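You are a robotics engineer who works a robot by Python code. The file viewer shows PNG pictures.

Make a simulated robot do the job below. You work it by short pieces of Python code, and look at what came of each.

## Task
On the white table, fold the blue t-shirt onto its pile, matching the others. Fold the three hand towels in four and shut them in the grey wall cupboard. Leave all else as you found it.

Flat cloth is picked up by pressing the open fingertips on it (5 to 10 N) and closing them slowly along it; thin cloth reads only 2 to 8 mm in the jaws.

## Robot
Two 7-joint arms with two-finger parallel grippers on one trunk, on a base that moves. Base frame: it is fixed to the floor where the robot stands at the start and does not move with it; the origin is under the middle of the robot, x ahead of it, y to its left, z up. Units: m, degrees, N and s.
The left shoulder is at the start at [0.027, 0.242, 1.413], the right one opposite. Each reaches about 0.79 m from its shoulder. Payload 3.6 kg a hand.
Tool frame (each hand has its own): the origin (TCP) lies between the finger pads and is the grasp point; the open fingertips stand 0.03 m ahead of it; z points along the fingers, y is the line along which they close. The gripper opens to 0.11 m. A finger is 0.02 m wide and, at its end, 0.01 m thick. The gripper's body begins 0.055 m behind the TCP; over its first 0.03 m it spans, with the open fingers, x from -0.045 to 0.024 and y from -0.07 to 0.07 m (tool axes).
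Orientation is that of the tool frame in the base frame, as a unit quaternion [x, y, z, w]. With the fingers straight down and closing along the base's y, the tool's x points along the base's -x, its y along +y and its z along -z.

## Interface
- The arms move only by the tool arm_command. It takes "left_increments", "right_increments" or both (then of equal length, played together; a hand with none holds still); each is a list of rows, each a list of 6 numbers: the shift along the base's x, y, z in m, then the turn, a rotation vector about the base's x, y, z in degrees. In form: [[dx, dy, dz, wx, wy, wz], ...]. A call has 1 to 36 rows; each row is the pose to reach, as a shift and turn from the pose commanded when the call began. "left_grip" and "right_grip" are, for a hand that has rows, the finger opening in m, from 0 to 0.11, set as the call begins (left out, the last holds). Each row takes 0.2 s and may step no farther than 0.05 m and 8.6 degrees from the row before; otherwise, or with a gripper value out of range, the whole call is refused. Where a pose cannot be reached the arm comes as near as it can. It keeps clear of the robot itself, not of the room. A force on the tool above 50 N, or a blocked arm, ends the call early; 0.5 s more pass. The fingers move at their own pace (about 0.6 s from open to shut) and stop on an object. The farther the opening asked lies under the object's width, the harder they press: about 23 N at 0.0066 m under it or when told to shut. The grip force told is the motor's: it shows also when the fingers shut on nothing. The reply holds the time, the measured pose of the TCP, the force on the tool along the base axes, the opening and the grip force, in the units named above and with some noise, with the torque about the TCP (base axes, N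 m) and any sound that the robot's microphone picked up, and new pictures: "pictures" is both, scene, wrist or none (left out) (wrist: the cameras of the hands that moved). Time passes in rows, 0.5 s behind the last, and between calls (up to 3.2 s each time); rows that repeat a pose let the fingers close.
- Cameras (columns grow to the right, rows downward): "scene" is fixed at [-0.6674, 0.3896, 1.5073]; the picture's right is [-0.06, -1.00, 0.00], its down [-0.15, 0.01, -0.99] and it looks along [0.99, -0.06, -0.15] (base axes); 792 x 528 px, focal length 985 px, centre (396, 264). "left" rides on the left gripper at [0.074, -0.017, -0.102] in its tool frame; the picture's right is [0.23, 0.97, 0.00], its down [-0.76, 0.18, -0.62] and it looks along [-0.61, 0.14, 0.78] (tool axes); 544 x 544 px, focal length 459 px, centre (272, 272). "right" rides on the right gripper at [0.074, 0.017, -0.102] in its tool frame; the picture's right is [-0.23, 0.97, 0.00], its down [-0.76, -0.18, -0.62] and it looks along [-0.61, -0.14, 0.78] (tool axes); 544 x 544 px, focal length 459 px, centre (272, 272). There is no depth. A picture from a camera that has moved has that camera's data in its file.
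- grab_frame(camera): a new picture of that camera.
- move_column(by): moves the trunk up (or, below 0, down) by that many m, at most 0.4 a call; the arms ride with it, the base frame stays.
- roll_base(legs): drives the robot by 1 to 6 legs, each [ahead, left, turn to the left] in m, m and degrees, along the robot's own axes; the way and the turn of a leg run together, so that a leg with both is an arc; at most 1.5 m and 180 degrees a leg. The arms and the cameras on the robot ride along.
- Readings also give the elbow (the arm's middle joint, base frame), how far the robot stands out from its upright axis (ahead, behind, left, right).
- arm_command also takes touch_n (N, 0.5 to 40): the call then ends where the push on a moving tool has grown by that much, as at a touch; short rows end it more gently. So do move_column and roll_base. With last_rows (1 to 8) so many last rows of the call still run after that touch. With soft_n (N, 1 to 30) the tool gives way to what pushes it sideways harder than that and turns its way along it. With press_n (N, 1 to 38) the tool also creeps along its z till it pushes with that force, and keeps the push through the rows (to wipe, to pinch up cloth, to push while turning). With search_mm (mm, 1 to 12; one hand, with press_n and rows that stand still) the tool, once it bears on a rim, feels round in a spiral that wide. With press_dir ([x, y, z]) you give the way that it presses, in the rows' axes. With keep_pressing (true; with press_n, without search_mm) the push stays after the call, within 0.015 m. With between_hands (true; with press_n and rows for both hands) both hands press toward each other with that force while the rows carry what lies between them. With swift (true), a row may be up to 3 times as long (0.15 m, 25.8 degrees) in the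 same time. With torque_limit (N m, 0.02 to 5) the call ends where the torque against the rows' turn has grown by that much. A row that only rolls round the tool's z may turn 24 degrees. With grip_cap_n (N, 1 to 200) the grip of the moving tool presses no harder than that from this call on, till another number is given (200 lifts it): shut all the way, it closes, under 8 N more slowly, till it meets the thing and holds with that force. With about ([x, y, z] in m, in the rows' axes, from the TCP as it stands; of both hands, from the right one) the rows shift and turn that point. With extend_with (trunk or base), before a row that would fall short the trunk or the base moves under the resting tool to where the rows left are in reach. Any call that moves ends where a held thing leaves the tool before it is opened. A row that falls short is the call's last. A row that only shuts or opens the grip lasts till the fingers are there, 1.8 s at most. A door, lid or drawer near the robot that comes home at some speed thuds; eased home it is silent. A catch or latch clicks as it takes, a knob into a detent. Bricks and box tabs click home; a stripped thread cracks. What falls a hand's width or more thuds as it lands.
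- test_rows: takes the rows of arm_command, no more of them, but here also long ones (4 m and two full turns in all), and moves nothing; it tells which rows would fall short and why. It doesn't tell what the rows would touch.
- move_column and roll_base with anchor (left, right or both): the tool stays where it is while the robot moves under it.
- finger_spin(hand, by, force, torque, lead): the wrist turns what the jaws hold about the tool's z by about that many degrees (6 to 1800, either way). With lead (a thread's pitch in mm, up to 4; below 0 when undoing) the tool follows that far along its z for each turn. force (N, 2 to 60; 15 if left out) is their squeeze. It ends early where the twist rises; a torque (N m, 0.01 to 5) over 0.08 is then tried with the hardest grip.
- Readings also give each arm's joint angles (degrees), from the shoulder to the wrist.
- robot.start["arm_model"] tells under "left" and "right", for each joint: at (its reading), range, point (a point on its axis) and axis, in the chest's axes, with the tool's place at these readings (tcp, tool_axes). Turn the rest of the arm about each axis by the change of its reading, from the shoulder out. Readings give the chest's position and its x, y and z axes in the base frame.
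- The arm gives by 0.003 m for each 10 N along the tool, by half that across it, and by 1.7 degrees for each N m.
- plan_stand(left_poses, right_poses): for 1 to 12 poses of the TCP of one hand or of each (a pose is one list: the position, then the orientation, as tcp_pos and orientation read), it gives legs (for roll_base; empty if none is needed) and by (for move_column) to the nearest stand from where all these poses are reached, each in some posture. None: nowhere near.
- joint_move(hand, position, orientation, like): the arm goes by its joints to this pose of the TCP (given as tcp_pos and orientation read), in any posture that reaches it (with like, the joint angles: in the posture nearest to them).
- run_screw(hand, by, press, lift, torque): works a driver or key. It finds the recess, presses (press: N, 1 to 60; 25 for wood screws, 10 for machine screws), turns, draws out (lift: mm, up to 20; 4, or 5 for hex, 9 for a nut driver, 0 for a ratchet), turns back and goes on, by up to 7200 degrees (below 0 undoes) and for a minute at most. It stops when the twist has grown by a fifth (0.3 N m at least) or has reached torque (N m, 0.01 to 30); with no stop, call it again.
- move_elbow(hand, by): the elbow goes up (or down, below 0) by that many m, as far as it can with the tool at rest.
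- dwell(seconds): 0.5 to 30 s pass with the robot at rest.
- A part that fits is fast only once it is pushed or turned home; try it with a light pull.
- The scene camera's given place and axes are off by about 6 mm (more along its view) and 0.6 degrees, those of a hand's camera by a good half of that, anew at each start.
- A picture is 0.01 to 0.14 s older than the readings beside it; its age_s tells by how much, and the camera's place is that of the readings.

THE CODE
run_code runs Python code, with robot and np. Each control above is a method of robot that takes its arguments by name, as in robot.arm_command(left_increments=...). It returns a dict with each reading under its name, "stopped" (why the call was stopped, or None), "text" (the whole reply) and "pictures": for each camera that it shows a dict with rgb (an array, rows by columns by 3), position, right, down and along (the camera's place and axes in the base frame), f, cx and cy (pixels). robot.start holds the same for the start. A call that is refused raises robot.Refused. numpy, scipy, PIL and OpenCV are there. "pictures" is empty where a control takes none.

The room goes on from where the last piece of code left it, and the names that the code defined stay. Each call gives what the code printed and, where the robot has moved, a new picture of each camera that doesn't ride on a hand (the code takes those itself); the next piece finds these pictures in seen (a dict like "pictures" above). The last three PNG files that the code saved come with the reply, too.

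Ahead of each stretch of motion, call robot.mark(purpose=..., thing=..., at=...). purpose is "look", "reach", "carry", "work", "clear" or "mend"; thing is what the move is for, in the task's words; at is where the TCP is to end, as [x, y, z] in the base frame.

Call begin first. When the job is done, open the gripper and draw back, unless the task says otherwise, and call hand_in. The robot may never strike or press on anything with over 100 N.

Request:
begin()

```text
The code runs in /workdir/runs/start0.
time_s: 0.0
left_tcp_pos: [0.299, 0.3747, 1.3381]
left_orientation: [0.003, 1.0, -0.001, 0.003]
left_contact_force: [0.0, 0.0, 0.0]
left_wrist_torque: [0.0, 0.0, 0.0]
left_width: 0.1099
left_finger_force: 0.2
left_joint angles: [150.3, 82.2, -128.5, 126.6, 152.9, -127.3, 88.7]
left_elbow: [0.076, 0.548, 1.4599]
right_tcp_pos: [0.3482, 0.0406, 1.4369]
right_orientation: [0.0, 1.0, -0.001, 0.001]
right_contact_force: [0.0, 0.0, 0.0]
right_wrist_torque: [0.0, 0.0, 0.0]
right_width: 0.1099
right_finger_force: 0.1
right_joint angles: [127.1, 5.0, -92.7, 86.5, -91.7, 113.5, -135.8]
right_elbow: [0.282, -0.24, 1.596]
trunk travel left (down, up): [-0.527, 0.236]
robot x, y, heading: [-0.0039, -0.0003, 0.1]
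stands out: [0.4, 0.27, 0.62, 0.3]
chest position: [0.0075, 0.0003, 1.4134]
chest axes: [[0.9998, 0.0, -0.0204], [0.0, 1.0, -0.0002], [0.0204, 0.0002, 0.9998]]
at 0 s; pictures: scene
```

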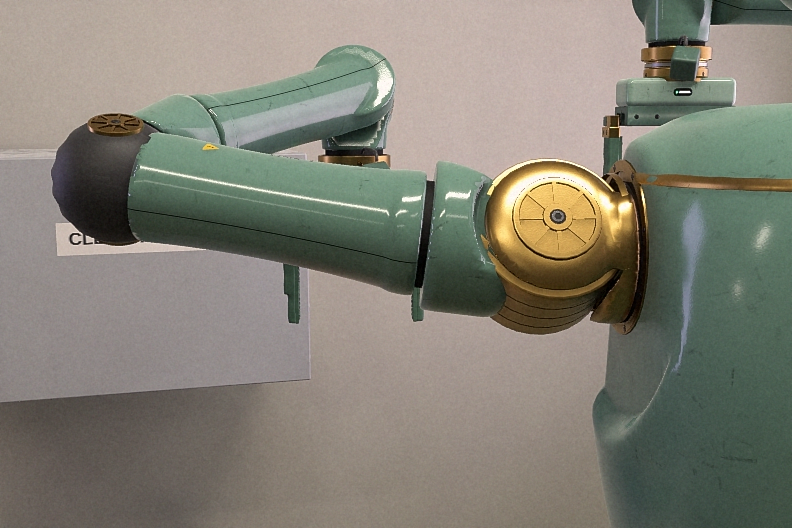

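```python
from PIL import Image
import json
print({k:(v if k not in('pictures','text') else None) for k,v in robot.start.items()})
def save(p,name):
    Image.fromarray(p['rgb']).save(name)
P={}
for c in ['left','right','scene']:
    r=robot.grab_frame(camera=c)
    p=r['pictures'][c]
    P[c]=p
    print(c,{k:v for k,v in p.items() if k!='rgb'})
    save(p,c+'0.png')
```

```text
{'stopped': None, 'text': None, 'time_s': 0.0, 'left_tcp_pos': [0.299, 0.3747, 1.3381], 'left_orientation': [0.003, 1.0, -0.001, 0.003], 'left_contact_force': [0.0, 0.0, 0.0], 'left_wrist_torque': [0.0, 0.0, 0.0], 'left_width': 0.1099, 'left_finger_force': 0.2, 'left_joint angles': [150.3, 82.2, -128.5, 126.6, 152.9, -127.3, 88.7], 'left_elbow': [0.076, 0.548, 1.4599], 'right_tcp_pos': [0.3482, 0.0406, 1.4369], 'right_orientation': [0.0, 1.0, -0.001, 0.001], 'right_contact_force': [0.0, 0.0, 0.0], 'right_wrist_torque': [0.0, 0.0, 0.0], 'right_width': 0.1099, 'right_finger_force': 0.1, 'right_joint angles': [127.1, 5.0, -92.7, 86.5, -91.7, 113.5, -135.8], 'right_elbow': [0.282, -0.24, 1.596], 'trunk travel left (down, up)': [-0.527, 0.236], 'robot x, y, heading': [-0.0039, -0.0003, 0.1], 'stands out': [0.4, 0.27, 0.62, 0.3], 'chest position': [0.0075, 0.0003, 1.4134], 'chest axes': [[0.9998, 0.0, -0.0204], [0.0, 1.0, -0.0002], [0.0204, 0.0002, 0.9998]], 'pictures': None, 'arm_model': {'left': {'at': [150.3, 82.23, -128.54, 126.62, 152.93, -127.31, 88.65], 'range': [[-66.0, 170.0], [-23.0, 147.0], [-147.0, 147.0], [2.0, 144.0], [-164.0, 164.0], [-164.0, 164.0], [-172.0, 172.0]], 'point': [[0.0195, 0.1734, 0.0003], [0.0195, 0.2414, 0.0003], [0.0258, 0.3342, 0.0113], [0.0674, 0.5475, 0.0476], [0.1498, 0.5065, 0.0772], [0.2874, 0.3742, 0.1208], [0.2888, 0.3741, 0.0659]], 'axis': [[0.0, -1.0, -0.0002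], [-0.8688, -0.0001, 0.4952], [-0.0669, -0.9908, -0.1176], [0.3738, 0.0844, -0.9237], [-0.7026, 0.6759, -0.2226], [-0.8782, -0.0155, 0.478], [-0.0254, 0.0005, 0.9997]], 'slides': [False, False, False, False, False, False, False], 'tcp': [0.2922, 0.3741, -0.0691], 'tool_axes': [[-0.9997, 0.0053, -0.0254], [0.0053, 1.0, -0.0004], [0.0254, -0.0005, -0.9997]]}, 'right': {'at': [127.12, 4.96, -92.74, 86.48, -91.69, 113.48, -135.76], 'range': [[-66.0, 170.0], [-23.0, 147.0], [-147.0, 147.0], [2.0, 144.0], [-164.0, 164.0], [-164.0, 164.0], [-172.0, 172.0]], 'point': [[0.0195, -0.174, 0.0002], [0.0195, -0.242, 0.0002], [0.0939, -0.2501, 0.0565], [0.2702, -0.24, 0.1883], [0.3066, -0.1532, 0.2105], [0.3352, 0.0402, 0.2205], [0.3364, 0.0402, 0.1655]], 'axis': [[0.0, -1.0, -0.0002], [0.6037, 0.0002, -0.7972], [0.7942, -0.0865, 0.6014], [-0.5997, 0.0474, 0.7988], [0.1462, 0.9879, 0.0511], [-0.5926, 0.6205, -0.5136], [0.0218, -0.0007, -0.9998]], 'slides': [False, False, False, False, False, False, False], 'tcp': [0.3394, 0.0401, 0.0305], 'tool_axes': [[-0.9998, 0.0008, -0.0218], [0.0008, 1.0, -0.0007], [0.0218, -0.0007, -0.9998]]}}}
left {'position': array([0.2244, 0.3581, 1.4394]), 'right': array([-0.2223,  0.9749, -0.0014]), 'down': array([0.7593, 0.174 , 0.6271]), 'along': array([ 0.6116,  0.1385, -0.779 ]), 'f': 459.0, 'cx': 272.0, 'cy': 272.0, 'age_s': 0.046}
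right {'position': array([0.2744, 0.0586, 1.5383]), 'right': array([ 2.278e-01,  9.737e-01, -1.000e-04]), 'down': array([ 0.7608, -0.1779,  0.6241]), 'along': array([ 0.6078, -0.1423, -0.7813]), 'f': 459.0, 'cx': 272.0, 'cy': 272.0, 'age_s': 0.045}
scene {'position': array([-0.6674,  0.3896,  1.5073]), 'right': array([-0.0614, -0.9981,  0.    ]), 'down': array([-0.1509,  0.0093, -0.9885]), 'along': array([ 0.9866, -0.0607, -0.1512]), 'f': 985.3, 'cx': 396.0, 'cy': 264.0, 'age_s': 0.042}
at 0 s; pictures: left0.png, right0.png, scene0.png
```

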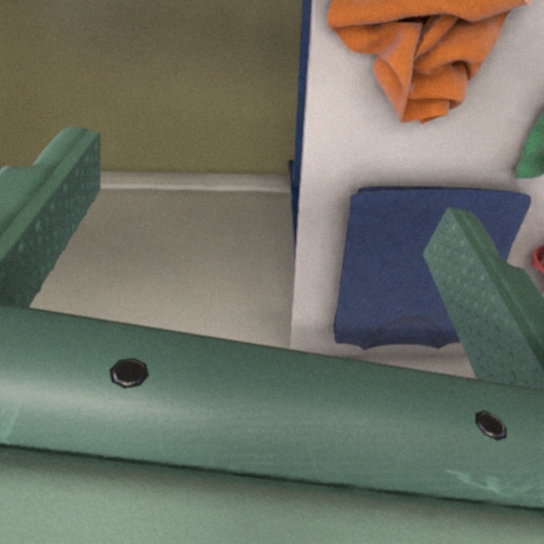

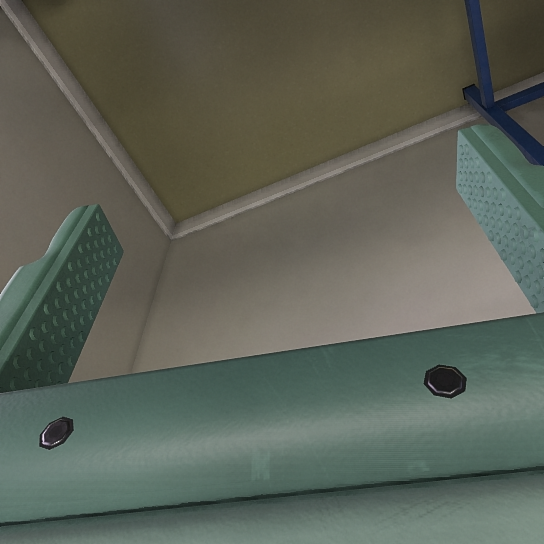

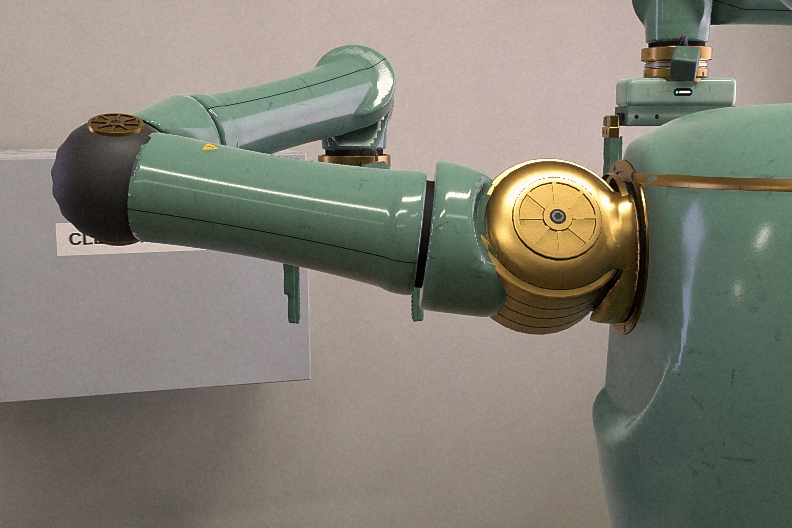

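```python
from scipy.spatial.transform import Rotation as Rot, Slerp
import cv2, math, pickle
S=dict(robot.start)
def upd(r):
    for k,v in r.items():
        if k not in('pictures','text'): S[k]=v
    return r
def pose(h):
    return np.array(S[h+'_tcp_pos'],float), Rot.from_quat(S[h+'_orientation'])
def ray(p,u,v):
    d=np.array(p['along'])+(u-p['cx'])/p['f']*np.array(p['right'])+(v-p['cy'])/p['f']*np.array(p['down'])
    return d
def bp(p,u,v,z):
    d=ray(p,u,v); o=np.array(p['position']); t=(z-o[2])/d[2]; return o+t*d
def proj(p,X):
    X=np.atleast_2d(X)-np.array(p['position'])
    a=X@np.array(p['along'])
    return np.stack([p['cx']+p['f']*(X@np.array(p['right']))/a,p['cy']+p['f']*(X@np.array(p['down']))/a],-1)
def tri(obs):
    A=np.zeros((3,3));b=np.zeros(3)
    for p,u,v in obs:
        d=ray(p,u,v);d/=np.linalg.norm(d);M=np.eye(3)-np.outer(d,d);A+=M;b+=M@np.array(p['position'])
    X=np.linalg.solve(A,b)
    return X,[np.round(proj(p,X)[0]-[u,v],1).tolist() for p,u,v in obs]
PICS=[]
def grab(c,name=None):
    p=robot.grab_frame(camera=c)['pictures'][c]; PICS.append(p); p['id']=len(PICS)-1
    if name: save(p,name)
    return p
for c in P: PICS.append(P[c])
for uv in [(172,237),(460,120),(0,0),(543,75)]: print('R floor',uv,bp(P['right'],*uv,0.0).round(3))
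for uv in [(105,180),(290,185)]: print('L floor',uv,bp(P['left'],*uv,0.0).round(3))
for z in (0.7,0.8,0.9):
    print(z,[bp(P['left'],*uv,z).round(3) for uv in [(310,0),(291,348),(350,192),(333,342),(530,195)]])
# table leg
print(bp(P['right'],470,92,0.0), bp(P['left'],291,163,0.0))
R0=Rot.from_quat([0,1,0,0])
for rv in ([0,0,70],):
    Rt=Rot.from_euler('z',75,degrees=True)*Rot.from_euler('y',-15,degrees=True)
    w=Rt.as_rotvec(degrees=True)
    print(robot.test_rows(left_increments=[[ -0.1,0.05,0.15,*w]])['text'])
```

```text
R floor (172, 237) [ 1.203 -0.574  0.   ]
R floor (460, 120) [0.974 0.55  0.   ]
R floor (0, 0) [ 0.304 -0.762  0.   ]
R floor (543, 75) [0.884 0.805 0.   ]
L floor (105, 180) [ 1.085 -0.042  0.   ]
L floor (290, 185) [0.96  0.589 0.   ]
0.7 [array([0.316, 0.433, 0.7  ]), array([1.022, 0.586, 0.7  ]), array([0.592, 0.586, 0.7  ]), array([0.979, 0.677, 0.7  ]), array([0.525, 0.907, 0.7  ])]
0.8 [array([0.304, 0.423, 0.8  ]), array([0.914, 0.555, 0.8  ]), array([0.542, 0.555, 0.8  ]), array([0.877, 0.634, 0.8  ]), array([0.484, 0.833, 0.8  ])]
0.9 [array([0.292, 0.413, 0.9  ]), array([0.806, 0.524, 0.9  ]), array([0.492, 0.524, 0.9  ]), array([0.775, 0.591, 0.9  ]), array([0.443, 0.759, 0.9  ])]
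[0.88563985 0.57955635 0.        ] [0.87910267 0.57143283 0.        ]
left hand would fall short: row 1 (row 1: joint 1, 5 at its end (1 is at the shoulder); short by 0.143 m and 58.0 degrees; another posture of the arm reaches the last pose; with extend_with the robot looks for a place from which the rows are in reach)
at 0 s; pictures: scene
```

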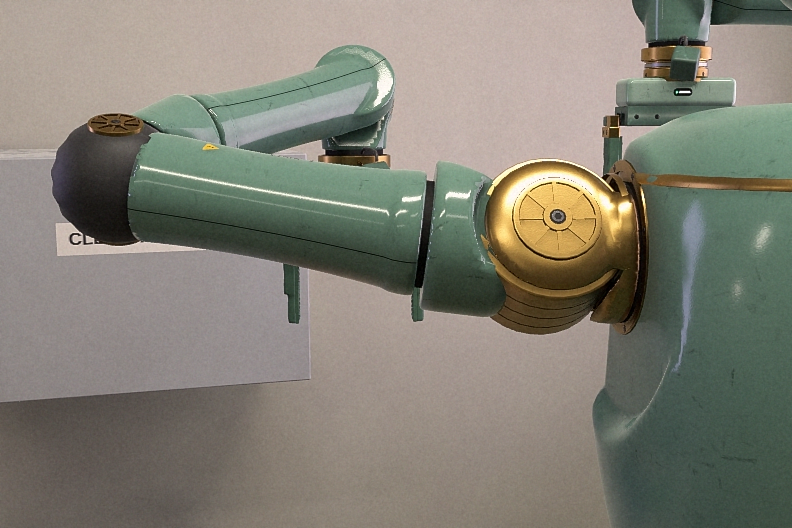

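```python
AM=robot.start['arm_model']
def fk_chest(h,q):
    m=AM[h]; R=np.eye(3); t=np.zeros(3); pts=[]
    for i in range(7):
        a=np.array(m['axis'][i]); a=a/np.linalg.norm(a); p=np.array(m['point'][i])
        pts.append(R@p+t)
        Ri=Rot.from_rotvec(a*np.radians(q[i]-m['at'][i])).as_matrix()
        t=R@(p-Ri@p)+t; R=R@Ri
    return R@np.array(m['tcp'])+t, R@np.array(m['tool_axes']).T, pts
def chest():
    return np.array(S['chest position']), np.array(S['chest axes']).T
def fk(h,q,ch=None):
    c,C=ch or chest(); p,R,pts=fk_chest(h,q); return c+C@p, C@R, [c+C@x for x in pts]
for h in('left','right'):
    p,R,pts=fk(h,S[h+'_joint angles']); print(p,Rot.from_matrix(R).as_quat(),pts[3])
    p,R,pts=fk_chest(h,[0]*7); print(np.round(p,3),np.round(R,2),np.round(pts,3))
for d in ([0,0,0],[0,0.08,0.05],[0.05,0.1,0.0],[0,0.15,0.1]):
  for yaw,tilt in ((60,0),(60,-15),(75,-15),(45,-15)):
    w=(Rot.from_euler('z',yaw,degrees=True)*Rot.from_euler('y',tilt,degrees=True)).as_rotvec(degrees=True)
    print(d,yaw,tilt,robot.test_rows(left_increments=[[*d,*w]])['text'][:150])
```

```text
[0.29845768 0.37442028 1.33854743] [ 2.12534800e-03  9.99993119e-01 -1.03871048e-04  3.03889471e-03] [0.07593253 0.54777385 1.45966257]
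[ 0.02   0.242 -0.79 ] [[-1. -0.  0.]
 [-0.  1.  0.]
 [-0.  0. -1.]] [[ 0.02   0.173  0.   ]
 [ 0.019  0.241  0.   ]
 [ 0.019  0.241 -0.093]
 [ 0.049  0.241 -0.312]
 [ 0.02   0.241 -0.404]
 [ 0.02   0.242 -0.6  ]
 [ 0.02   0.242 -0.655]]
[0.34741506 0.04027409 1.43708596] [ 7.48524395e-05  9.99999842e-01 -1.87713065e-04  5.25079021e-04] [ 0.28154036 -0.23988021  1.5961267 ]
[ 0.02  -0.242 -0.79 ] [[-1.  0.  0.]
 [ 0.  1.  0.]
 [-0.  0. -1.]] [[ 0.02  -0.174  0.   ]
 [ 0.02  -0.242  0.   ]
 [ 0.02  -0.242 -0.093]
 [ 0.049 -0.242 -0.312]
 [ 0.02  -0.242 -0.404]
 [ 0.02  -0.242 -0.6  ]
 [ 0.02  -0.242 -0.655]]
[0, 0, 0] 60 0 every row is in reach
[0, 0, 0] 60 -15 every row is in reach
[0, 0, 0] 75 -15 every row is in reach
[0, 0, 0] 45 -15 every row is in reach
[0, 0.08, 0.05] 60 0 left hand would fall short: row 1 (row 1: joint 1, 5 at its end (1 is at the shoulder); short by 0.024 m and 15.0 degrees; another posture of the arm 
[0, 0.08, 0.05] 60 -15 every row is in reach
[0, 0.08, 0.05] 75 -15 every row is in reach
[0, 0.08, 0.05] 45 -15 every row is in reach
[0.05, 0.1, 0.0] 60 0 every row is in reach
[0.05, 0.1, 0.0] 60 -15 every row is in reach
[0.05, 0.1, 0.0] 75 -15 every row is in reach
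[0.05, 0.1, 0.0] 45 -15 every row is in reach
[0, 0.15, 0.1] 60 0 left hand would fall short: row 1 (row 1: joint 1, 5 at its end (1 is at the shoulder); short by 0.112 m and 37.0 degrees; another posture of the arm 
[0, 0.15, 0.1] 60 -15 left hand would fall short: row 1 (row 1: joint 1, 5 at its end (1 is at the shoulder); short by 0.085 m and 29.0 degrees; another posture of the arm 
[0, 0.15, 0.1] 75 -15 left hand would fall short: row 1 (row 1: joint 1, 5 at its end (1 is at the shoulder); short by 0.087 m and 37.0 degrees; another posture of the arm 
[0, 0.15, 0.1] 45 -15 left hand would fall short: row 1 (row 1: joint 1, 5 at its end (1 is at the shoulder); short by 0.081 m and 21.0 degrees; another posture of the arm
at 0 s; pictures: scene
```

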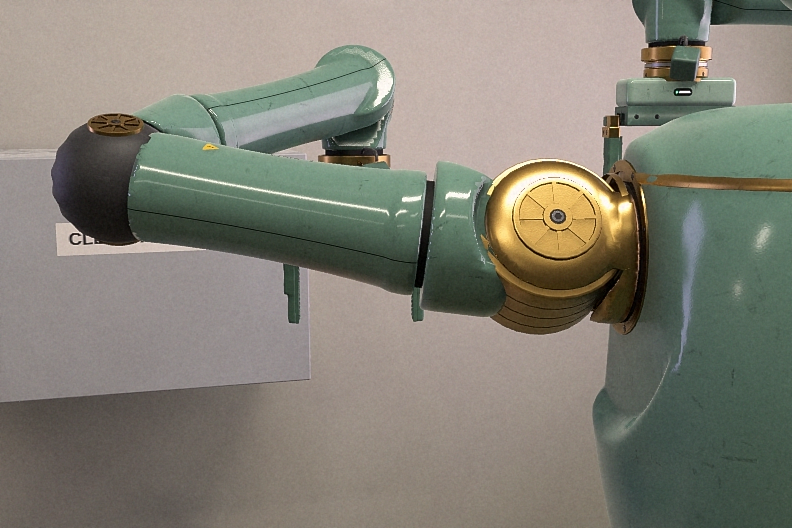

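```python
def E(yaw=0,tilt=0,roll=0):
    # fingers down; yaw about base z; tilt>0 leans the fingers toward the tool's forward (-x tool); roll about forward axis
    return Rot.from_euler('z',yaw,degrees=True)*Rot.from_euler('y',-tilt,degrees=True)*Rot.from_euler('x',roll,degrees=True)*R0
def brief(r,hs=('left','right')):
    print('t',r.get('time_s'),'stopped:',r.get('stopped'))
    for h in hs:
        if h+'_tcp_pos' in r:
            print(' ',h,r[h+'_tcp_pos'],r[h+'_orientation'],'F',r.get(h+'_contact_force'),'w',r.get(h+'_width'),r.get(h+'_finger_force'),'q',r.get(h+'_joint angles'),'el',r.get(h+'_elbow'))
    known=('time_s','left_','right_','trunk travel','robot x','stands out','chest ','at ')
    for l in r['text'].splitlines():
        if not l.startswith(known): print('  !',l)
def path_rows(h,wps,n=None,step=0.04,astep=7.0,ease=True):
    p0,Q0=pose(h)
    ps=[p0];Qs=[Q0]
    for p,Q in wps:
        ps.append(ps[-1] if p is None else np.array(p,float)); Qs.append(Qs[-1] if Q is None else Q)
    L=[max(np.linalg.norm(ps[i+1]-ps[i])/step,np.degrees((Qs[i+1]*Qs[i].inv()).magnitude())/astep,1e-3) for i in range(len(ps)-1)]
    cs=np.concatenate([[0],np.cumsum(L)])
    need=int(math.ceil(cs[-1]))+(1 if ease else 0)
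    if n is None: return max(need,1)
    sl=Slerp(cs,Rot.concatenate(Qs)); rows=[]
    w=np.ones(n)
    if ease and n>=3: w[0]=0.5;w[-1]=0.5
    ss=np.cumsum(w)/w.sum()*cs[-1]
    for s in ss:
        s=min(s,cs[-1]); p=np.array([np.interp(s,cs,[q[k] for q in ps]) for k in range(3)])
        rows.append([*(p-p0),*(sl(s)*Q0.inv()).as_rotvec(degrees=True)])
    return [[round(float(x),5) for x in r] for r in rows]
def go(left=None,right=None,lg=None,rg=None,step=0.04,astep=7.0,hold=0,test=False,n=None,quiet=False,**kw):
    W={h:w for h,w in(('left',left),('right',right)) if w is not None}
    N=max(path_rows(h,w,None,step,astep) for h,w in W.items())
    if n: N=max(N,n)
    a={}
    for h,w in W.items():
        rows=path_rows(h,w,N,step,astep); a[h+'_increments']=rows+[rows[-1]]*hold
    if test:
        t=robot.test_rows(**a)['text']; print(N,t); return t
    if lg is not None: a['left_grip']=lg
    if rg is not None: a['right_grip']=rg
    r=upd(robot.arm_command(**a,**kw))
    if not quiet: brief(r,W.keys())
    return r
def saver(p,name,scale=1.5):
    im=Image.fromarray(p['rgb']).rotate(180); im=im.resize((int(im.width*scale),int(im.height*scale)),Image.LANCZOS); im.save(name)
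go(left=[(None,E(75,15))],test=True)
robot.mark(purpose='look',thing='white table',at=S['left_tcp_pos'])
go(left=[(None,E(75,15))])
p1=grab('left'); saver(p1,'a.png',2)
```

```text
12 every row is in reach
t 3.2 stopped: None
  left [0.2989, 0.3746, 1.3385] [-0.604, 0.787, 0.078, 0.103] F [-0.6, -0.4, 0.0] w 0.1099 0.0 q [152.5, 75.8, -132.2, 133.1, 146.5, -130.0, 173.0] el [0.0911, 0.5389, 1.4889]
  ! left joints allow a turn about the tool's z of: [360.0, 0.0]
at 3 s; pictures: scene, a.png
```

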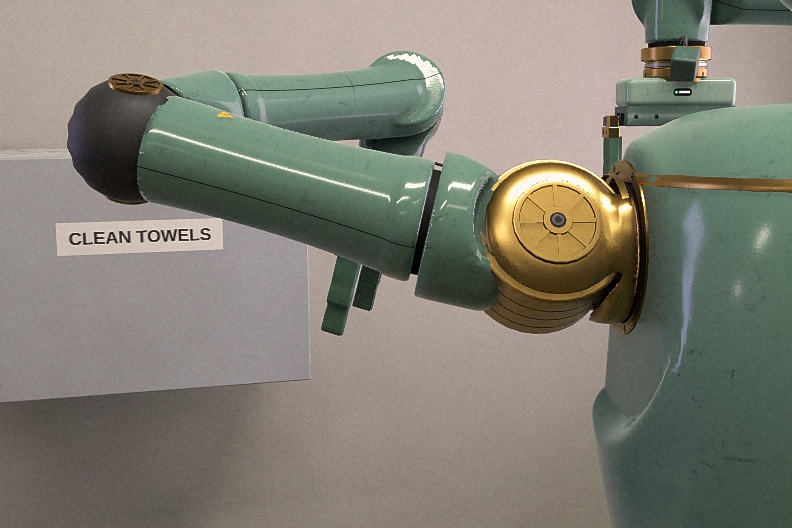

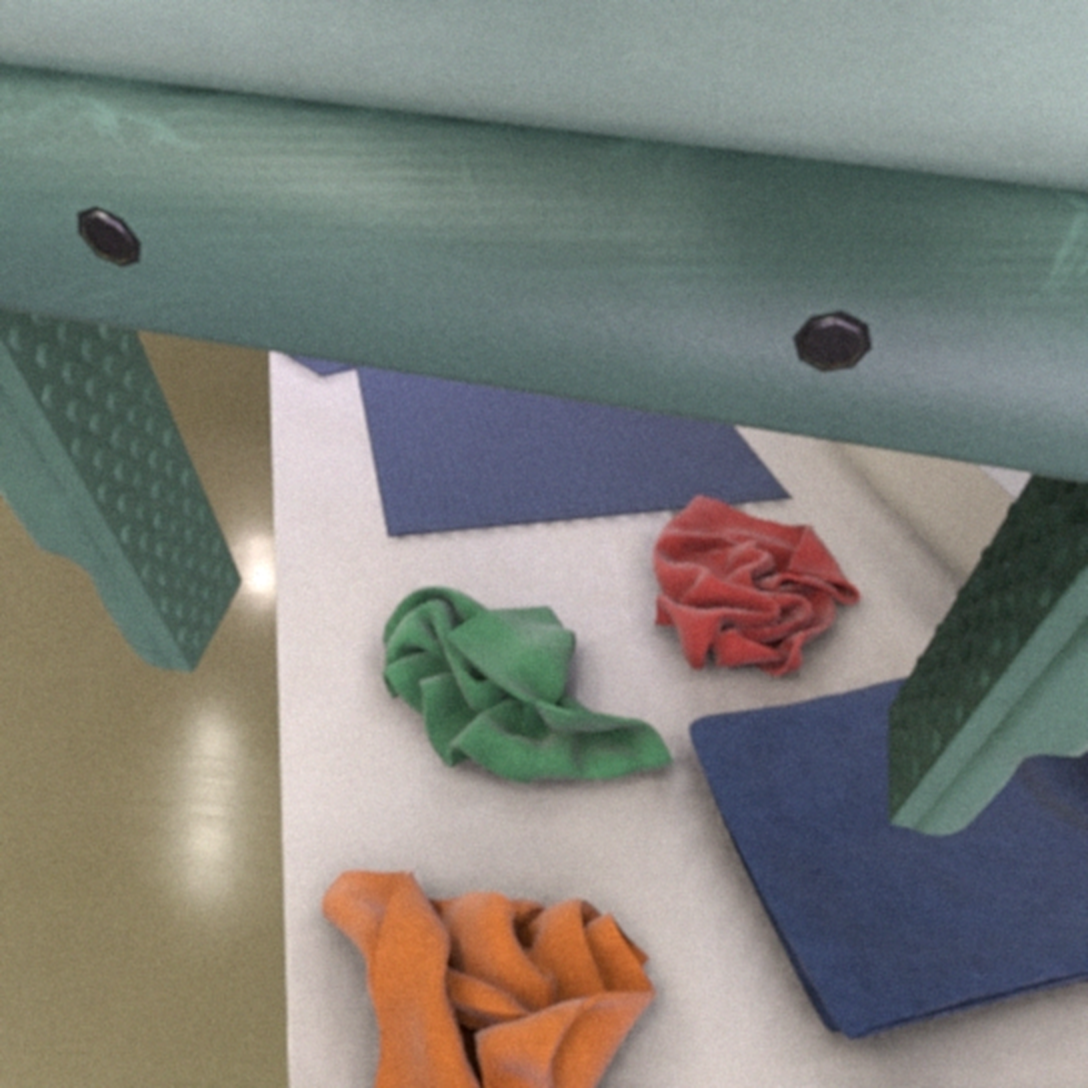

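```python
def UV(x,y,s=2): return (543.5-(x+0.5)/s+0.0, 543.5-(y+0.5)/s+0.0)
pl0=P['left']
saver(pl0,'b.png',2)
print(p1['position'],p1['along'])
```

```text
[0.29   0.2762 1.4178] [ 0.0676  0.7975 -0.5996]
at 3 s; pictures: b.png
```

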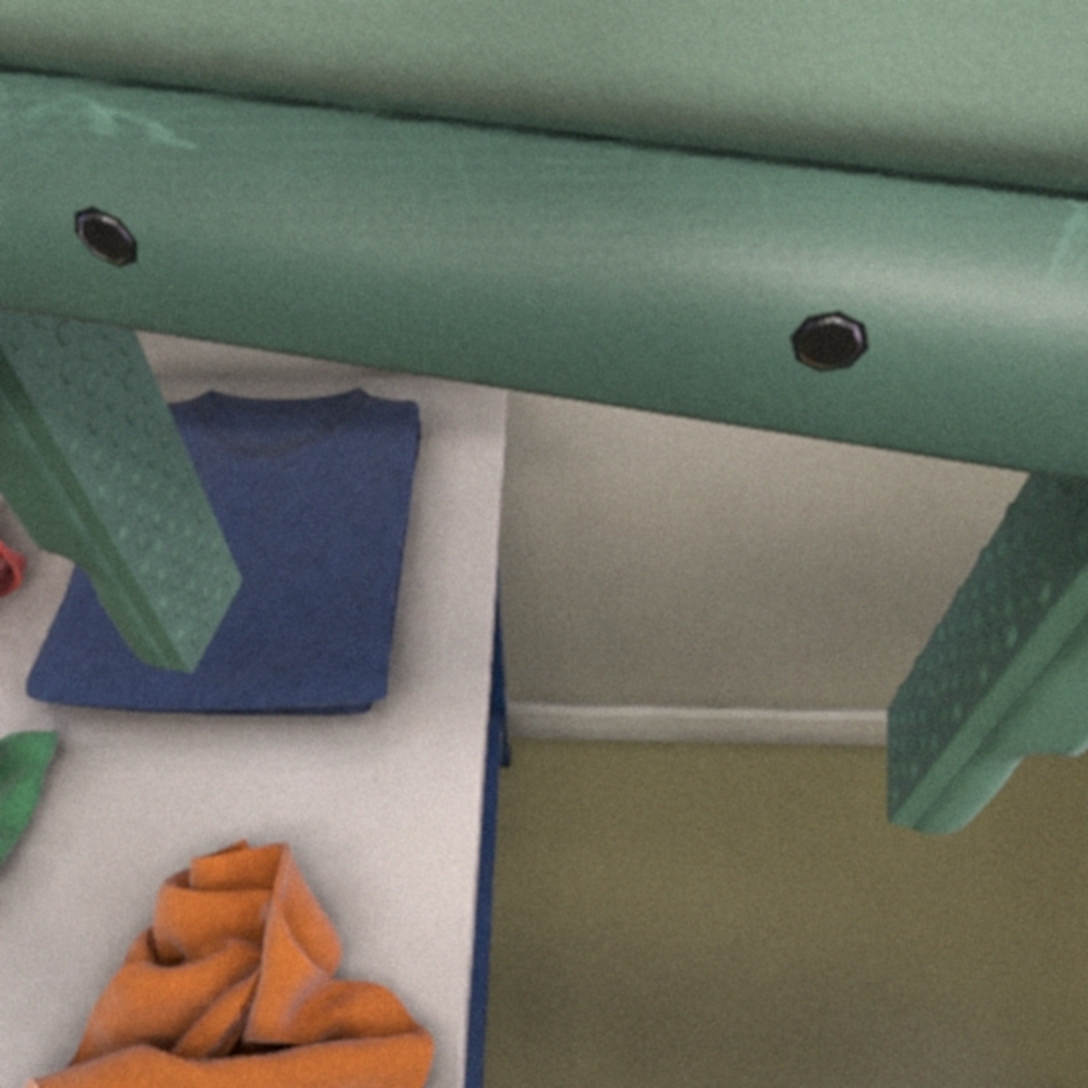

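```python
print(tri([(pl0,*UV(28,692)),(p1,*UV(693,722))]))
print(tri([(pl0,*UV(54,733)),(p1,*UV(670,762))]))
print(tri([(pl0,*UV(385,695)),(p1,*UV(852,1037))]))
print(tri([(pl0,*UV(285,845)),(p1,*UV(652,992))]))
def ortho(p,z,c,ang,size=(1.0,1.0),res=0.001,mask=True):
    # top view: picture up = heading ang (deg), picture right = right of it
    W=int(size[0]/res);H=int(size[1]/res)
    a=np.radians(ang); fw=np.array([np.cos(a),np.sin(a)]); rt=np.array([np.sin(a),-np.cos(a)])
    xs,ys=np.meshgrid((np.arange(W)-W/2)*res,(H/2-np.arange(H))*res)
    XY=np.array(c)[None,None,:2]+xs[...,None]*rt+ys[...,None]*fw
    X=np.concatenate([XY,np.full((H,W,1),z)],-1).reshape(-1,3)
    uv=proj(p,X).reshape(H,W,2).astype(np.float32)
    dep=((X-p['position'])@p['along']).reshape(H,W); uv[dep<0.02]=-10
    return cv2.remap(p['rgb'],uv[...,0],uv[...,1],cv2.INTER_CUBIC)
for z in (0.85,):
    a=ortho(pl0,z,(0.4,1.0),11.4,(1.8,1.2),0.002); b=ortho(p1,z,(0.4,1.0),11.4,(1.8,1.2),0.002)
    Image.fromarray(np.vstack([a,b])).save('a.png')
```

```text
(array([0.4832595 , 0.82657554, 0.80909583]), [[-0.1, -0.6], [-0.3, 0.4]])
(array([0.46328328, 0.80208798, 0.78595446]), [[-0.4, -1.6], [-0.9, 1.1]])
(array([0.54374752, 0.55571652, 0.80629223]), [[-0.2, -0.8], [-0.6, 0.8]])
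(array([0.41201706, 0.58099832, 0.81758968]), [[-0.2, -0.8], [-0.6, 0.7]])
at 3 s; pictures: a.png
```

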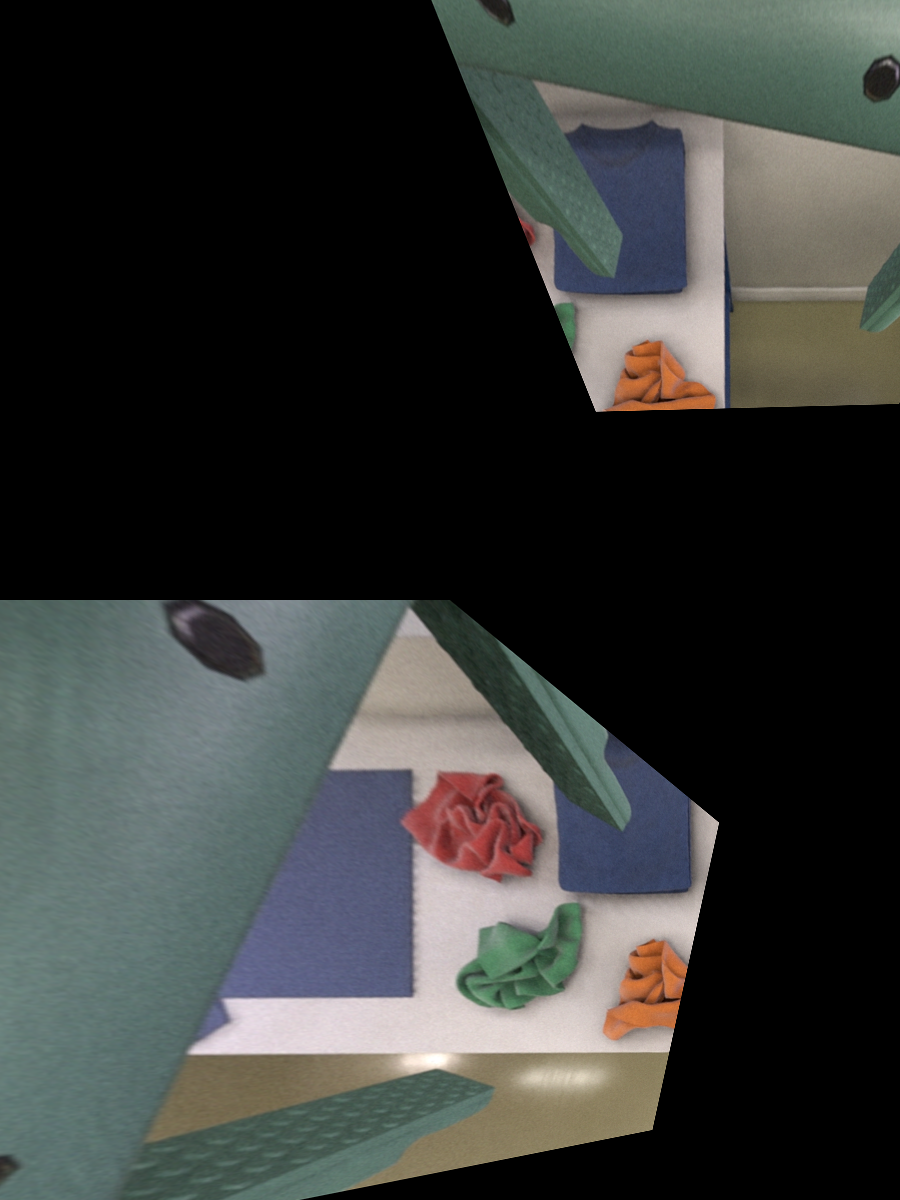

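```python
import time
TH=11.4; ZT=0.785
def Rz(a): return Rot.from_euler('z',a,degrees=True)
def T(X): return Rz(-TH).apply(np.array(X,float))     # base -> table axes (u to the wall, v to the left)
def B(u,v,z): return Rz(TH).apply([u,v,z])
def ET(yaw=0,tilt=0,roll=0): return E(yaw+TH,tilt,roll)
np.set_printoptions(precision=3,suppress=True,linewidth=160)
for n,xy in dict(front1=(290,1080),front2=(270,355),hem_near=(388,535),hem_far=(790,497),pit=(357,370),slv=(322,377),back=(835,445),back2=(930,585),cup=(982,466),cup2=(1015,497)).items():
    print(n,T(bp(p1,*UV(*xy),ZT)))
for n,xy in dict(r1=(507,392),r2=(466,1080)).items(): print(n,T(bp(pl0,*UV(*xy),ZT)))
for n,xy in dict(p1=(28,692),p2=(385,695),p3=(418,403),c1=(360,389),c2=(212,392)).items(): print(n,T(bp(pl0,*UV(*xy),0.81)))
sc=P['scene']
for uv in [(310,380),(0,402),(307,158),(0,160),(0,150)]:
    d=T(ray(sc,*uv)); o=T(sc['position'])
    print(uv,[ (o+d*(uu-o[0])/d[0]) for uu in (0.72,0.77,0.82)])
print([np.round(Rot.identity().apply(a),2) for a in AM['left']['axis']])
for u,tilt in ((0.6,0),(0.9,0),(0.9,30),(1.0,45)):
    r=robot.plan_stand(left_poses=[[*B(u,1.75,0.81),*ET(0,tilt).as_quat()]],right_poses=[[*B(u,1.25,0.81),*ET(0,tilt).as_quat()]])
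    print(u,tilt,r['text'])
a=ortho(p1,0.0,B(0,1.5,0),11.4,(3,1.6),0.004); Image.fromarray(a).save('a.png')
```

```text
front1 [0.281 0.497 0.785]
front2 [0.277 1.55  0.785]
hem_near [0.403 1.066 0.785]
hem_far [0.909 1.068 0.785]
pit [0.402 1.485 0.785]
slv [0.35  1.468 0.785]
back [1.032 1.179 0.785]
back2 [0.99  0.877 0.785]
cup [1.212 1.098 0.785]
cup2 [1.209 1.022 0.785]
r1 [1.02  0.362 0.785]
r2 [0.387 0.356 0.785]
p1 [0.638 0.715 0.81 ]
p2 [0.642 0.437 0.81 ]
p3 [0.973 0.448 0.81 ]
c1 [0.993 0.509 0.81 ]
c2 [0.984 0.658 0.81 ]
(310, 380) [array([0.72 , 0.29 , 1.146]), array([0.77 , 0.282, 1.132]), array([0.82 , 0.273, 1.118])]
(0, 402) [array([0.72 , 0.688, 1.145]), array([0.77 , 0.695, 1.131]), array([0.82 , 0.701, 1.117])]
(307, 158) [array([0.72 , 0.29 , 1.449]), array([0.77 , 0.282, 1.447]), array([0.82 , 0.273, 1.444])]
(0, 160) [array([0.72 , 0.671, 1.451]), array([0.77 , 0.677, 1.449]), array([0.82 , 0.683, 1.446])]
(0, 150) [array([0.72 , 0.67 , 1.463]), array([0.77 , 0.676, 1.461]), array([0.82 , 0.682, 1.459])]
[array([ 0., -1., -0.]), array([-0.87, -0.  ,  0.5 ]), array([-0.07, -0.99, -0.12]), array([ 0.37,  0.08, -0.92]), array([-0.7 ,  0.68, -0.22]), array([-0.88, -0.02,  0.48]), array([-0.03,  0.  ,  1.  ])]
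0.6 0 legs: [[-0.15, 1.2, 0.0], [0.0, 0.0, 15.0]]
by: -0.3
0.9 0 legs: None
by: None
0.9 30 legs: None
by: None
1.0 45 legs: None
by: None
at 3 s; pictures: scene, a.png
```

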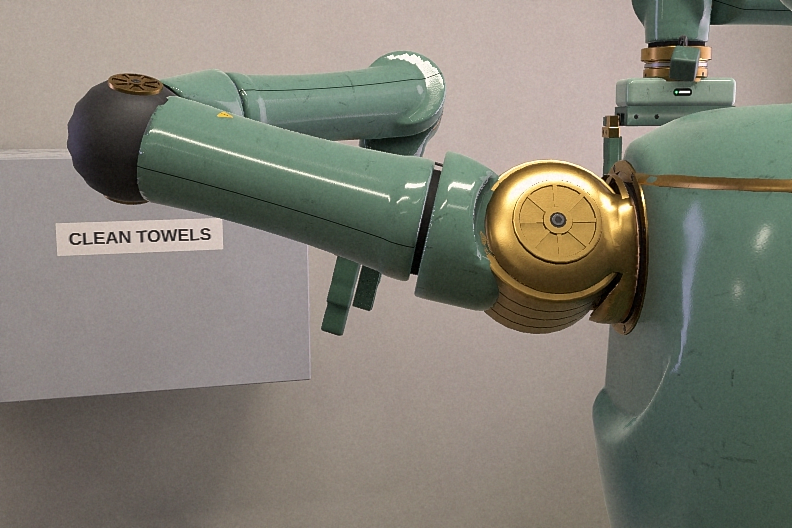

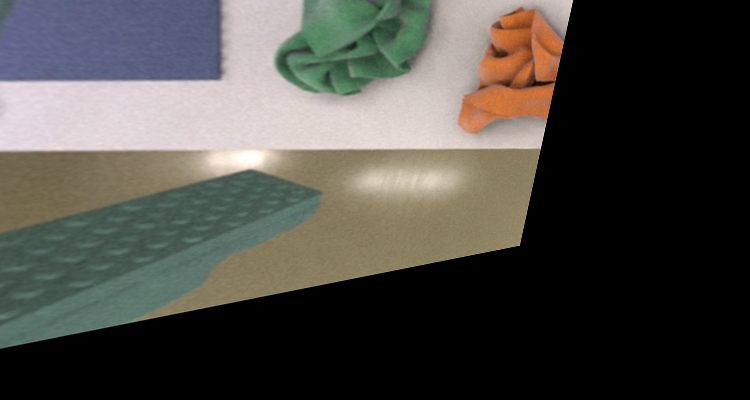

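```python
def stand_of(legs):
    x,y,h=S['robot x, y, heading']
    for a,l,t in legs:
        hm=np.radians(h+t/2); x+=a*np.cos(hm)-l*np.sin(hm); y+=a*np.sin(hm)+l*np.cos(hm); h+=t
    return T([x,y,0])[:2],round(h-TH,1)
for v in (0.0,0.8):
  for u,tilt in ((0.6,0),(0.7,0),(0.8,0),(0.9,0),(1.0,0),(0.9,30),(1.0,30),(1.0,45)):
    r=robot.plan_stand(left_poses=[[*B(u,v+0.25,0.81),*ET(0,tilt).as_quat()]],right_poses=[[*B(u,v-0.25,0.81),*ET(0,tilt).as_quat()]])
    print(v,u,tilt,r.get('legs'),r.get('by'),stand_of(r['legs']) if r.get('legs') is not None else None)
```

```text
0.0 0.6 0 [] -0.5 (array([-0.004,  0.   ]), -11.3)
0.0 0.7 0 [[0.15, 0.0, 0.0]] -0.4 (array([ 0.143, -0.029]), -11.3)
0.0 0.8 0 [[0.225, 0.075, 0.0]] -0.4 (array([0.231, 0.03 ]), -11.3)
0.0 0.9 0 [[0.375, 0.075, 0.0]] -0.3 (array([0.379, 0.001]), -11.3)
0.0 1.0 0 [[0.45, 0.0, 0.0]] -0.4 (array([ 0.437, -0.088]), -11.3)
0.0 0.9 30 [[0.225, 0.075, 0.0]] -0.4 (array([0.231, 0.03 ]), -11.3)
0.0 1.0 30 [[0.375, 0.15, 0.0]] -0.3 (array([0.393, 0.074]), -11.3)
0.0 1.0 45 [[0.3, 0.075, 0.0]] -0.4 (array([0.305, 0.015]), -11.3)
0.8 0.6 0 [[0.0, 0.675, 0.0]] -0.3 (array([0.128, 0.662]), -11.3)
0.8 0.7 0 [[0.0, 0.75, 0.0], [0.0, 0.0, 15.0]] -0.3 (array([0.143, 0.736]), 3.7)
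0.8 0.8 0 None None None
0.8 0.9 0 None None None
0.8 1.0 0 None None None
0.8 0.9 30 None None None
0.8 1.0 30 None None None
0.8 1.0 45 None None None
at 3 s; pictures: scene
```

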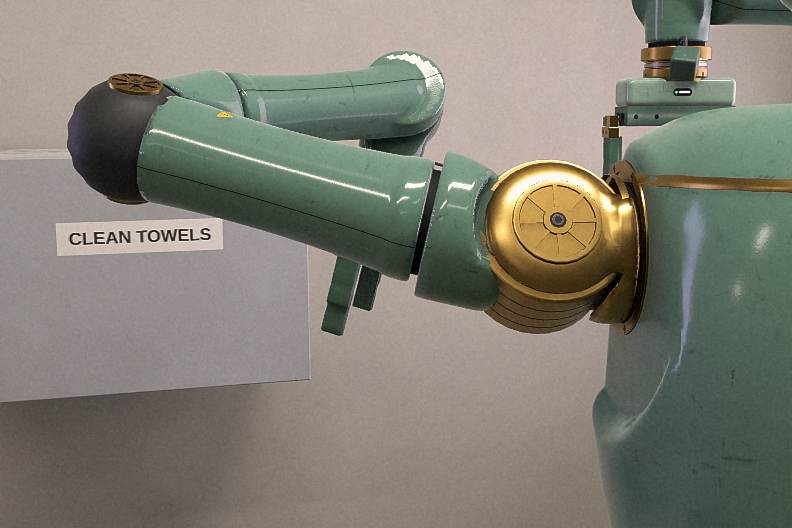

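```python
def base_T():
    x,y,h=S['robot x, y, heading']; return T([x,y,0])[:2],round(h-TH,2)
def info(r):
    print({k:S[k] for k in ('robot x, y, heading','stands out','chest position','chest axes','trunk travel left (down, up)')},'base uv',base_T())
robot.mark(purpose='reach',thing='blue t-shirt',at=B(0.42,1.65,1.3).tolist())
r=upd(robot.roll_base(legs=[[-0.11,0.08,11.3],[0.0,1.28,0]])); brief(r); info(r)
p2=grab('left'); saver(p2,'a.png',2)
p3=grab('right'); saver(p3,'b.png',2)
```

```text
t 13.8 stopped: None
  left [-0.1604, 1.7416, 1.3382] [-0.683, 0.719, 0.089, 0.093] F [-0.9, -0.1, -0.1] w 0.1099 0.1 q [152.4, 75.9, -132.2, 133.1, 146.5, -130.0, 172.9] el [-0.398, 1.8591, 1.4891]
  right [-0.0421, 1.4256, 1.4368] [-0.105, 0.994, -0.001, 0.0] F [0.1, 0.0, 0.0] w 0.1099 0.0 q [127.2, 4.9, -92.8, 86.4, -91.7, 113.5, -135.8] el [-0.0482, 1.1381, 1.596]
{'robot x, y, heading': [-0.3738, 1.3139, 12.0], 'stands out': [0.4, 0.31, 0.61, 0.3], 'chest position': [-0.3664, 1.3146, 1.4135], 'chest axes': [[0.9776, 0.2097, -0.0204], [-0.2097, 0.9778, -0.0002], [0.0199, 0.0044, 0.9998]], 'trunk travel left (down, up)': [-0.527, 0.236]} base uv (array([-0.107,  1.362]), 0.6)
at 14 s; pictures: scene, a.png, b.png
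```

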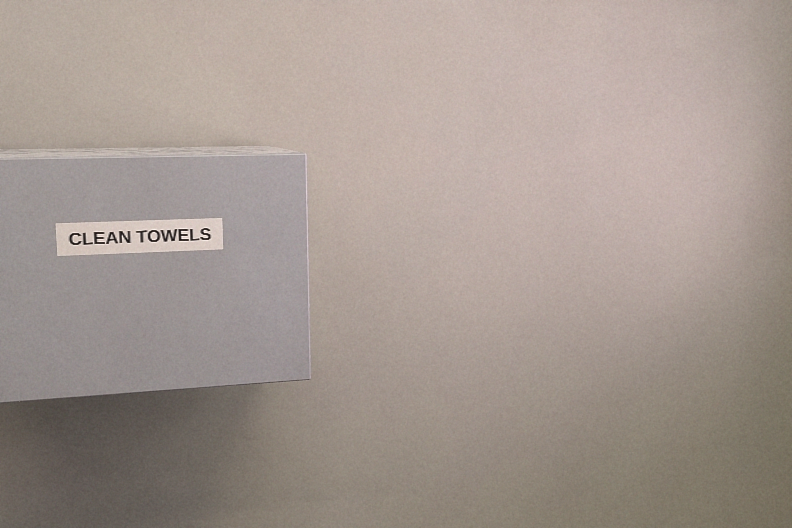

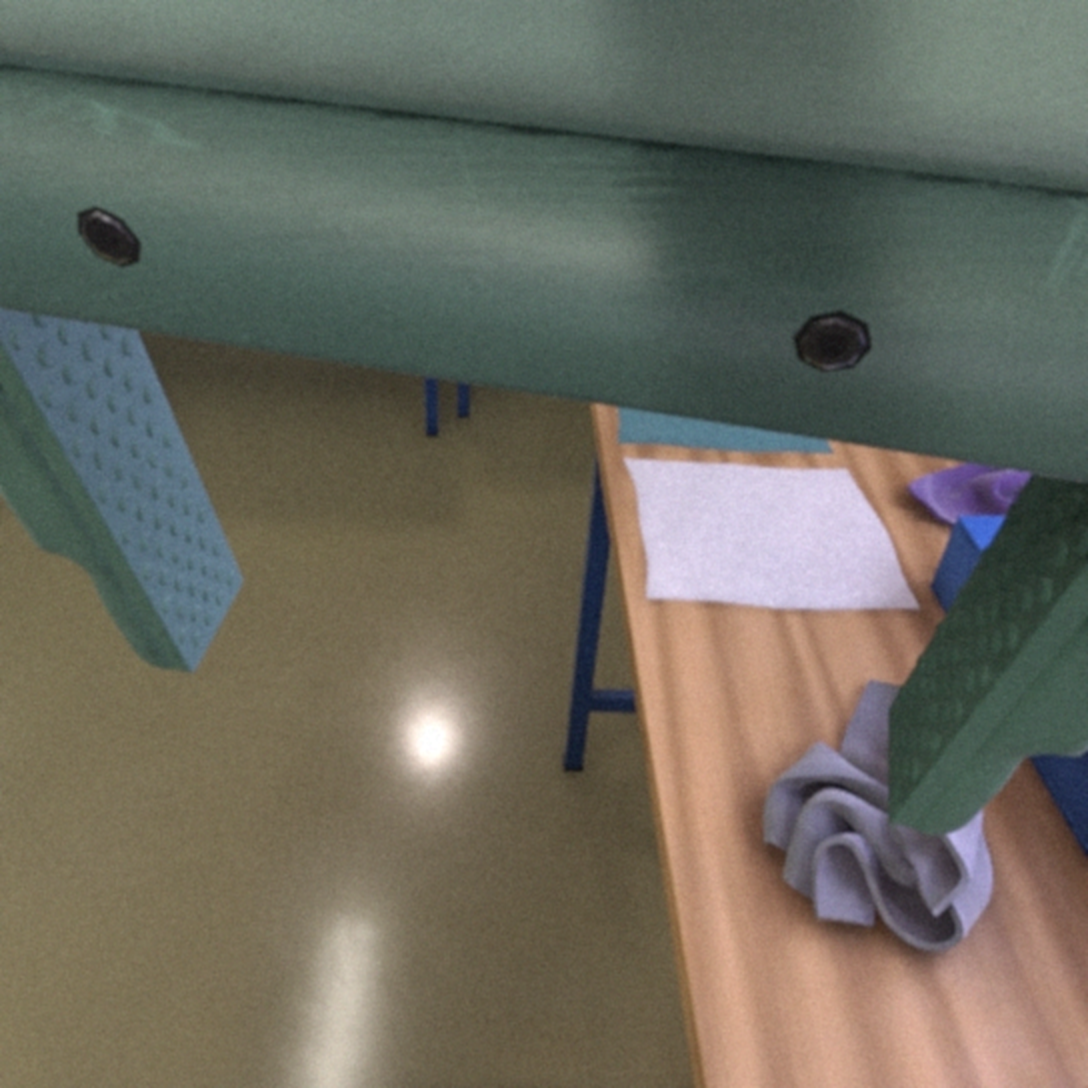

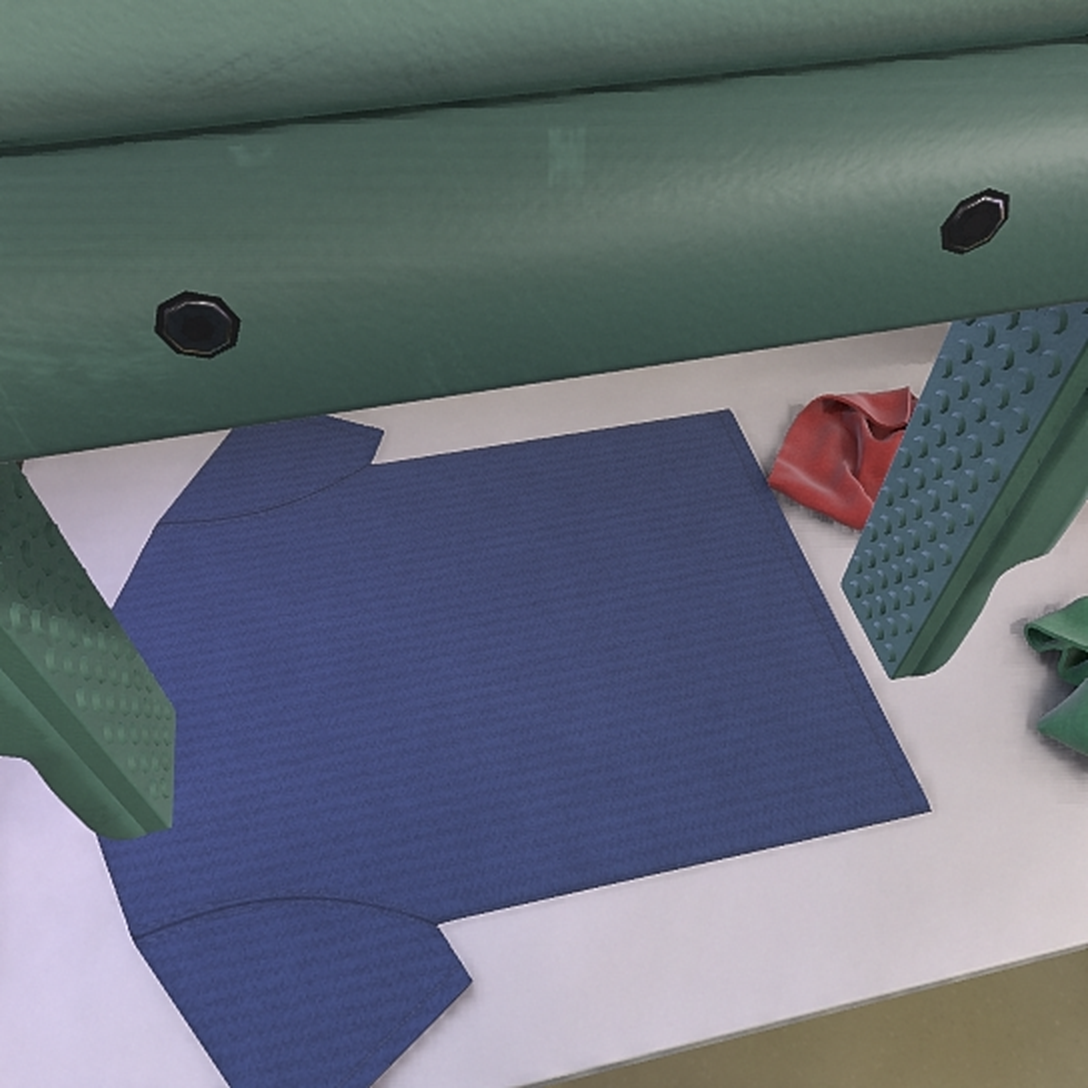

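```python
def top(p,urng,vrng,z=None,res=0.001,grid=0.1,name=None,marks=(),gain=1.0):
    z=ZT if z is None else z
    c=B((urng[0]+urng[1])/2,(vrng[0]+vrng[1])/2,0)
    a=ortho(p,z,c,TH,(vrng[1]-vrng[0],urng[1]-urng[0]),res)
    if gain!=1: a=np.clip(a.astype(float)*gain,0,255).astype(np.uint8)
    a=a.copy(); ov=a.copy()
    px=lambda u,v:(int(round((vrng[1]-v)/res)),int(round((urng[1]-u)/res)))
    if grid:
        us=np.arange(np.ceil(urng[0]/grid-1e-6)*grid,urng[1]+1e-6,grid); vs=np.arange(np.ceil(vrng[0]/grid-1e-6)*grid,vrng[1]+1e-6,grid)
        for u in us: cv2.line(ov,px(u,vrng[0]),px(u,vrng[1]),(255,255,0),1)
        for v in vs: cv2.line(ov,px(urng[0],v),px(urng[1],v),(255,255,0),1)
        a=cv2.addWeighted(a,0.72,ov,0.28,0)
        for u in us: cv2.putText(a,'%.2f'%u,(2,px(u,0)[1]-2),0,0.42,(255,255,0),1,cv2.LINE_AA)
        for v in vs: cv2.putText(a,'%.2f'%v,(px(0,v)[0]+2,12),0,0.42,(255,255,0),1,cv2.LINE_AA)
    for m in marks: cv2.drawMarker(a,px(m[0],m[1]),(0,255,255),cv2.MARKER_CROSS,12,1)
    if name: Image.fromarray(a).save(name)
    return a
top(p3,(0.2,1.1),(0.8,2.0),name='a.png')
for n,xy in dict(hem_near=(931,811),hem_far=(731,409),pitN=(438,924),slvN=(472,981),shN=(134,938),pitF=(372,463),slvF=(384,431),shF=(160,523),edge1=(560,1085),edge2=(1085,945),end=(22,460)).items():
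    print(n,T(bp(p3,*UV(*xy),ZT)))
print(tri([(p1,*UV(388,535)),(p3,*UV(931,811))]))
print(tri([(p1,*UV(790,497)),(p3,*UV(731,409))]))
print(tri([(p1,*UV(357,370)),(p3,*UV(438,924))]))
print(tri([(p1,*UV(322,377)),(p3,*UV(472,981))]))
print(T(bp(p2,*UV(697,1085),ZT)),T(bp(p2,*UV(592,405),ZT)))
```

```text
hem_near [0.397 1.033 0.785]
hem_far [0.904 1.03  0.785]
pitN [0.396 1.456 0.785]
slvN [0.349 1.437 0.785]
shN [0.437 1.689 0.785]
pitF [0.907 1.456 0.785]
slvF [0.955 1.437 0.785]
shF [0.868 1.686 0.785]
edge1 [0.268 1.387 0.785]
edge2 [0.272 0.967 0.785]
end [0.997 1.841 0.785]
(array([0.183, 1.099, 0.802]), [[2.1, -0.7], [1.4, 2.8]])
(array([0.665, 1.195, 0.804]), [[0.8, -0.6], [0.2, 1.1]])
(array([0.101, 1.506, 0.798]), [[1.4, -0.5], [0.7, 2.8]])
(array([0.057, 1.477, 0.8  ]), [[0.7, -0.2], [0.4, 1.5]])
[0.324 1.901 0.785] [0.321 2.815 0.785]
at 14 s; pictures: a.png
```

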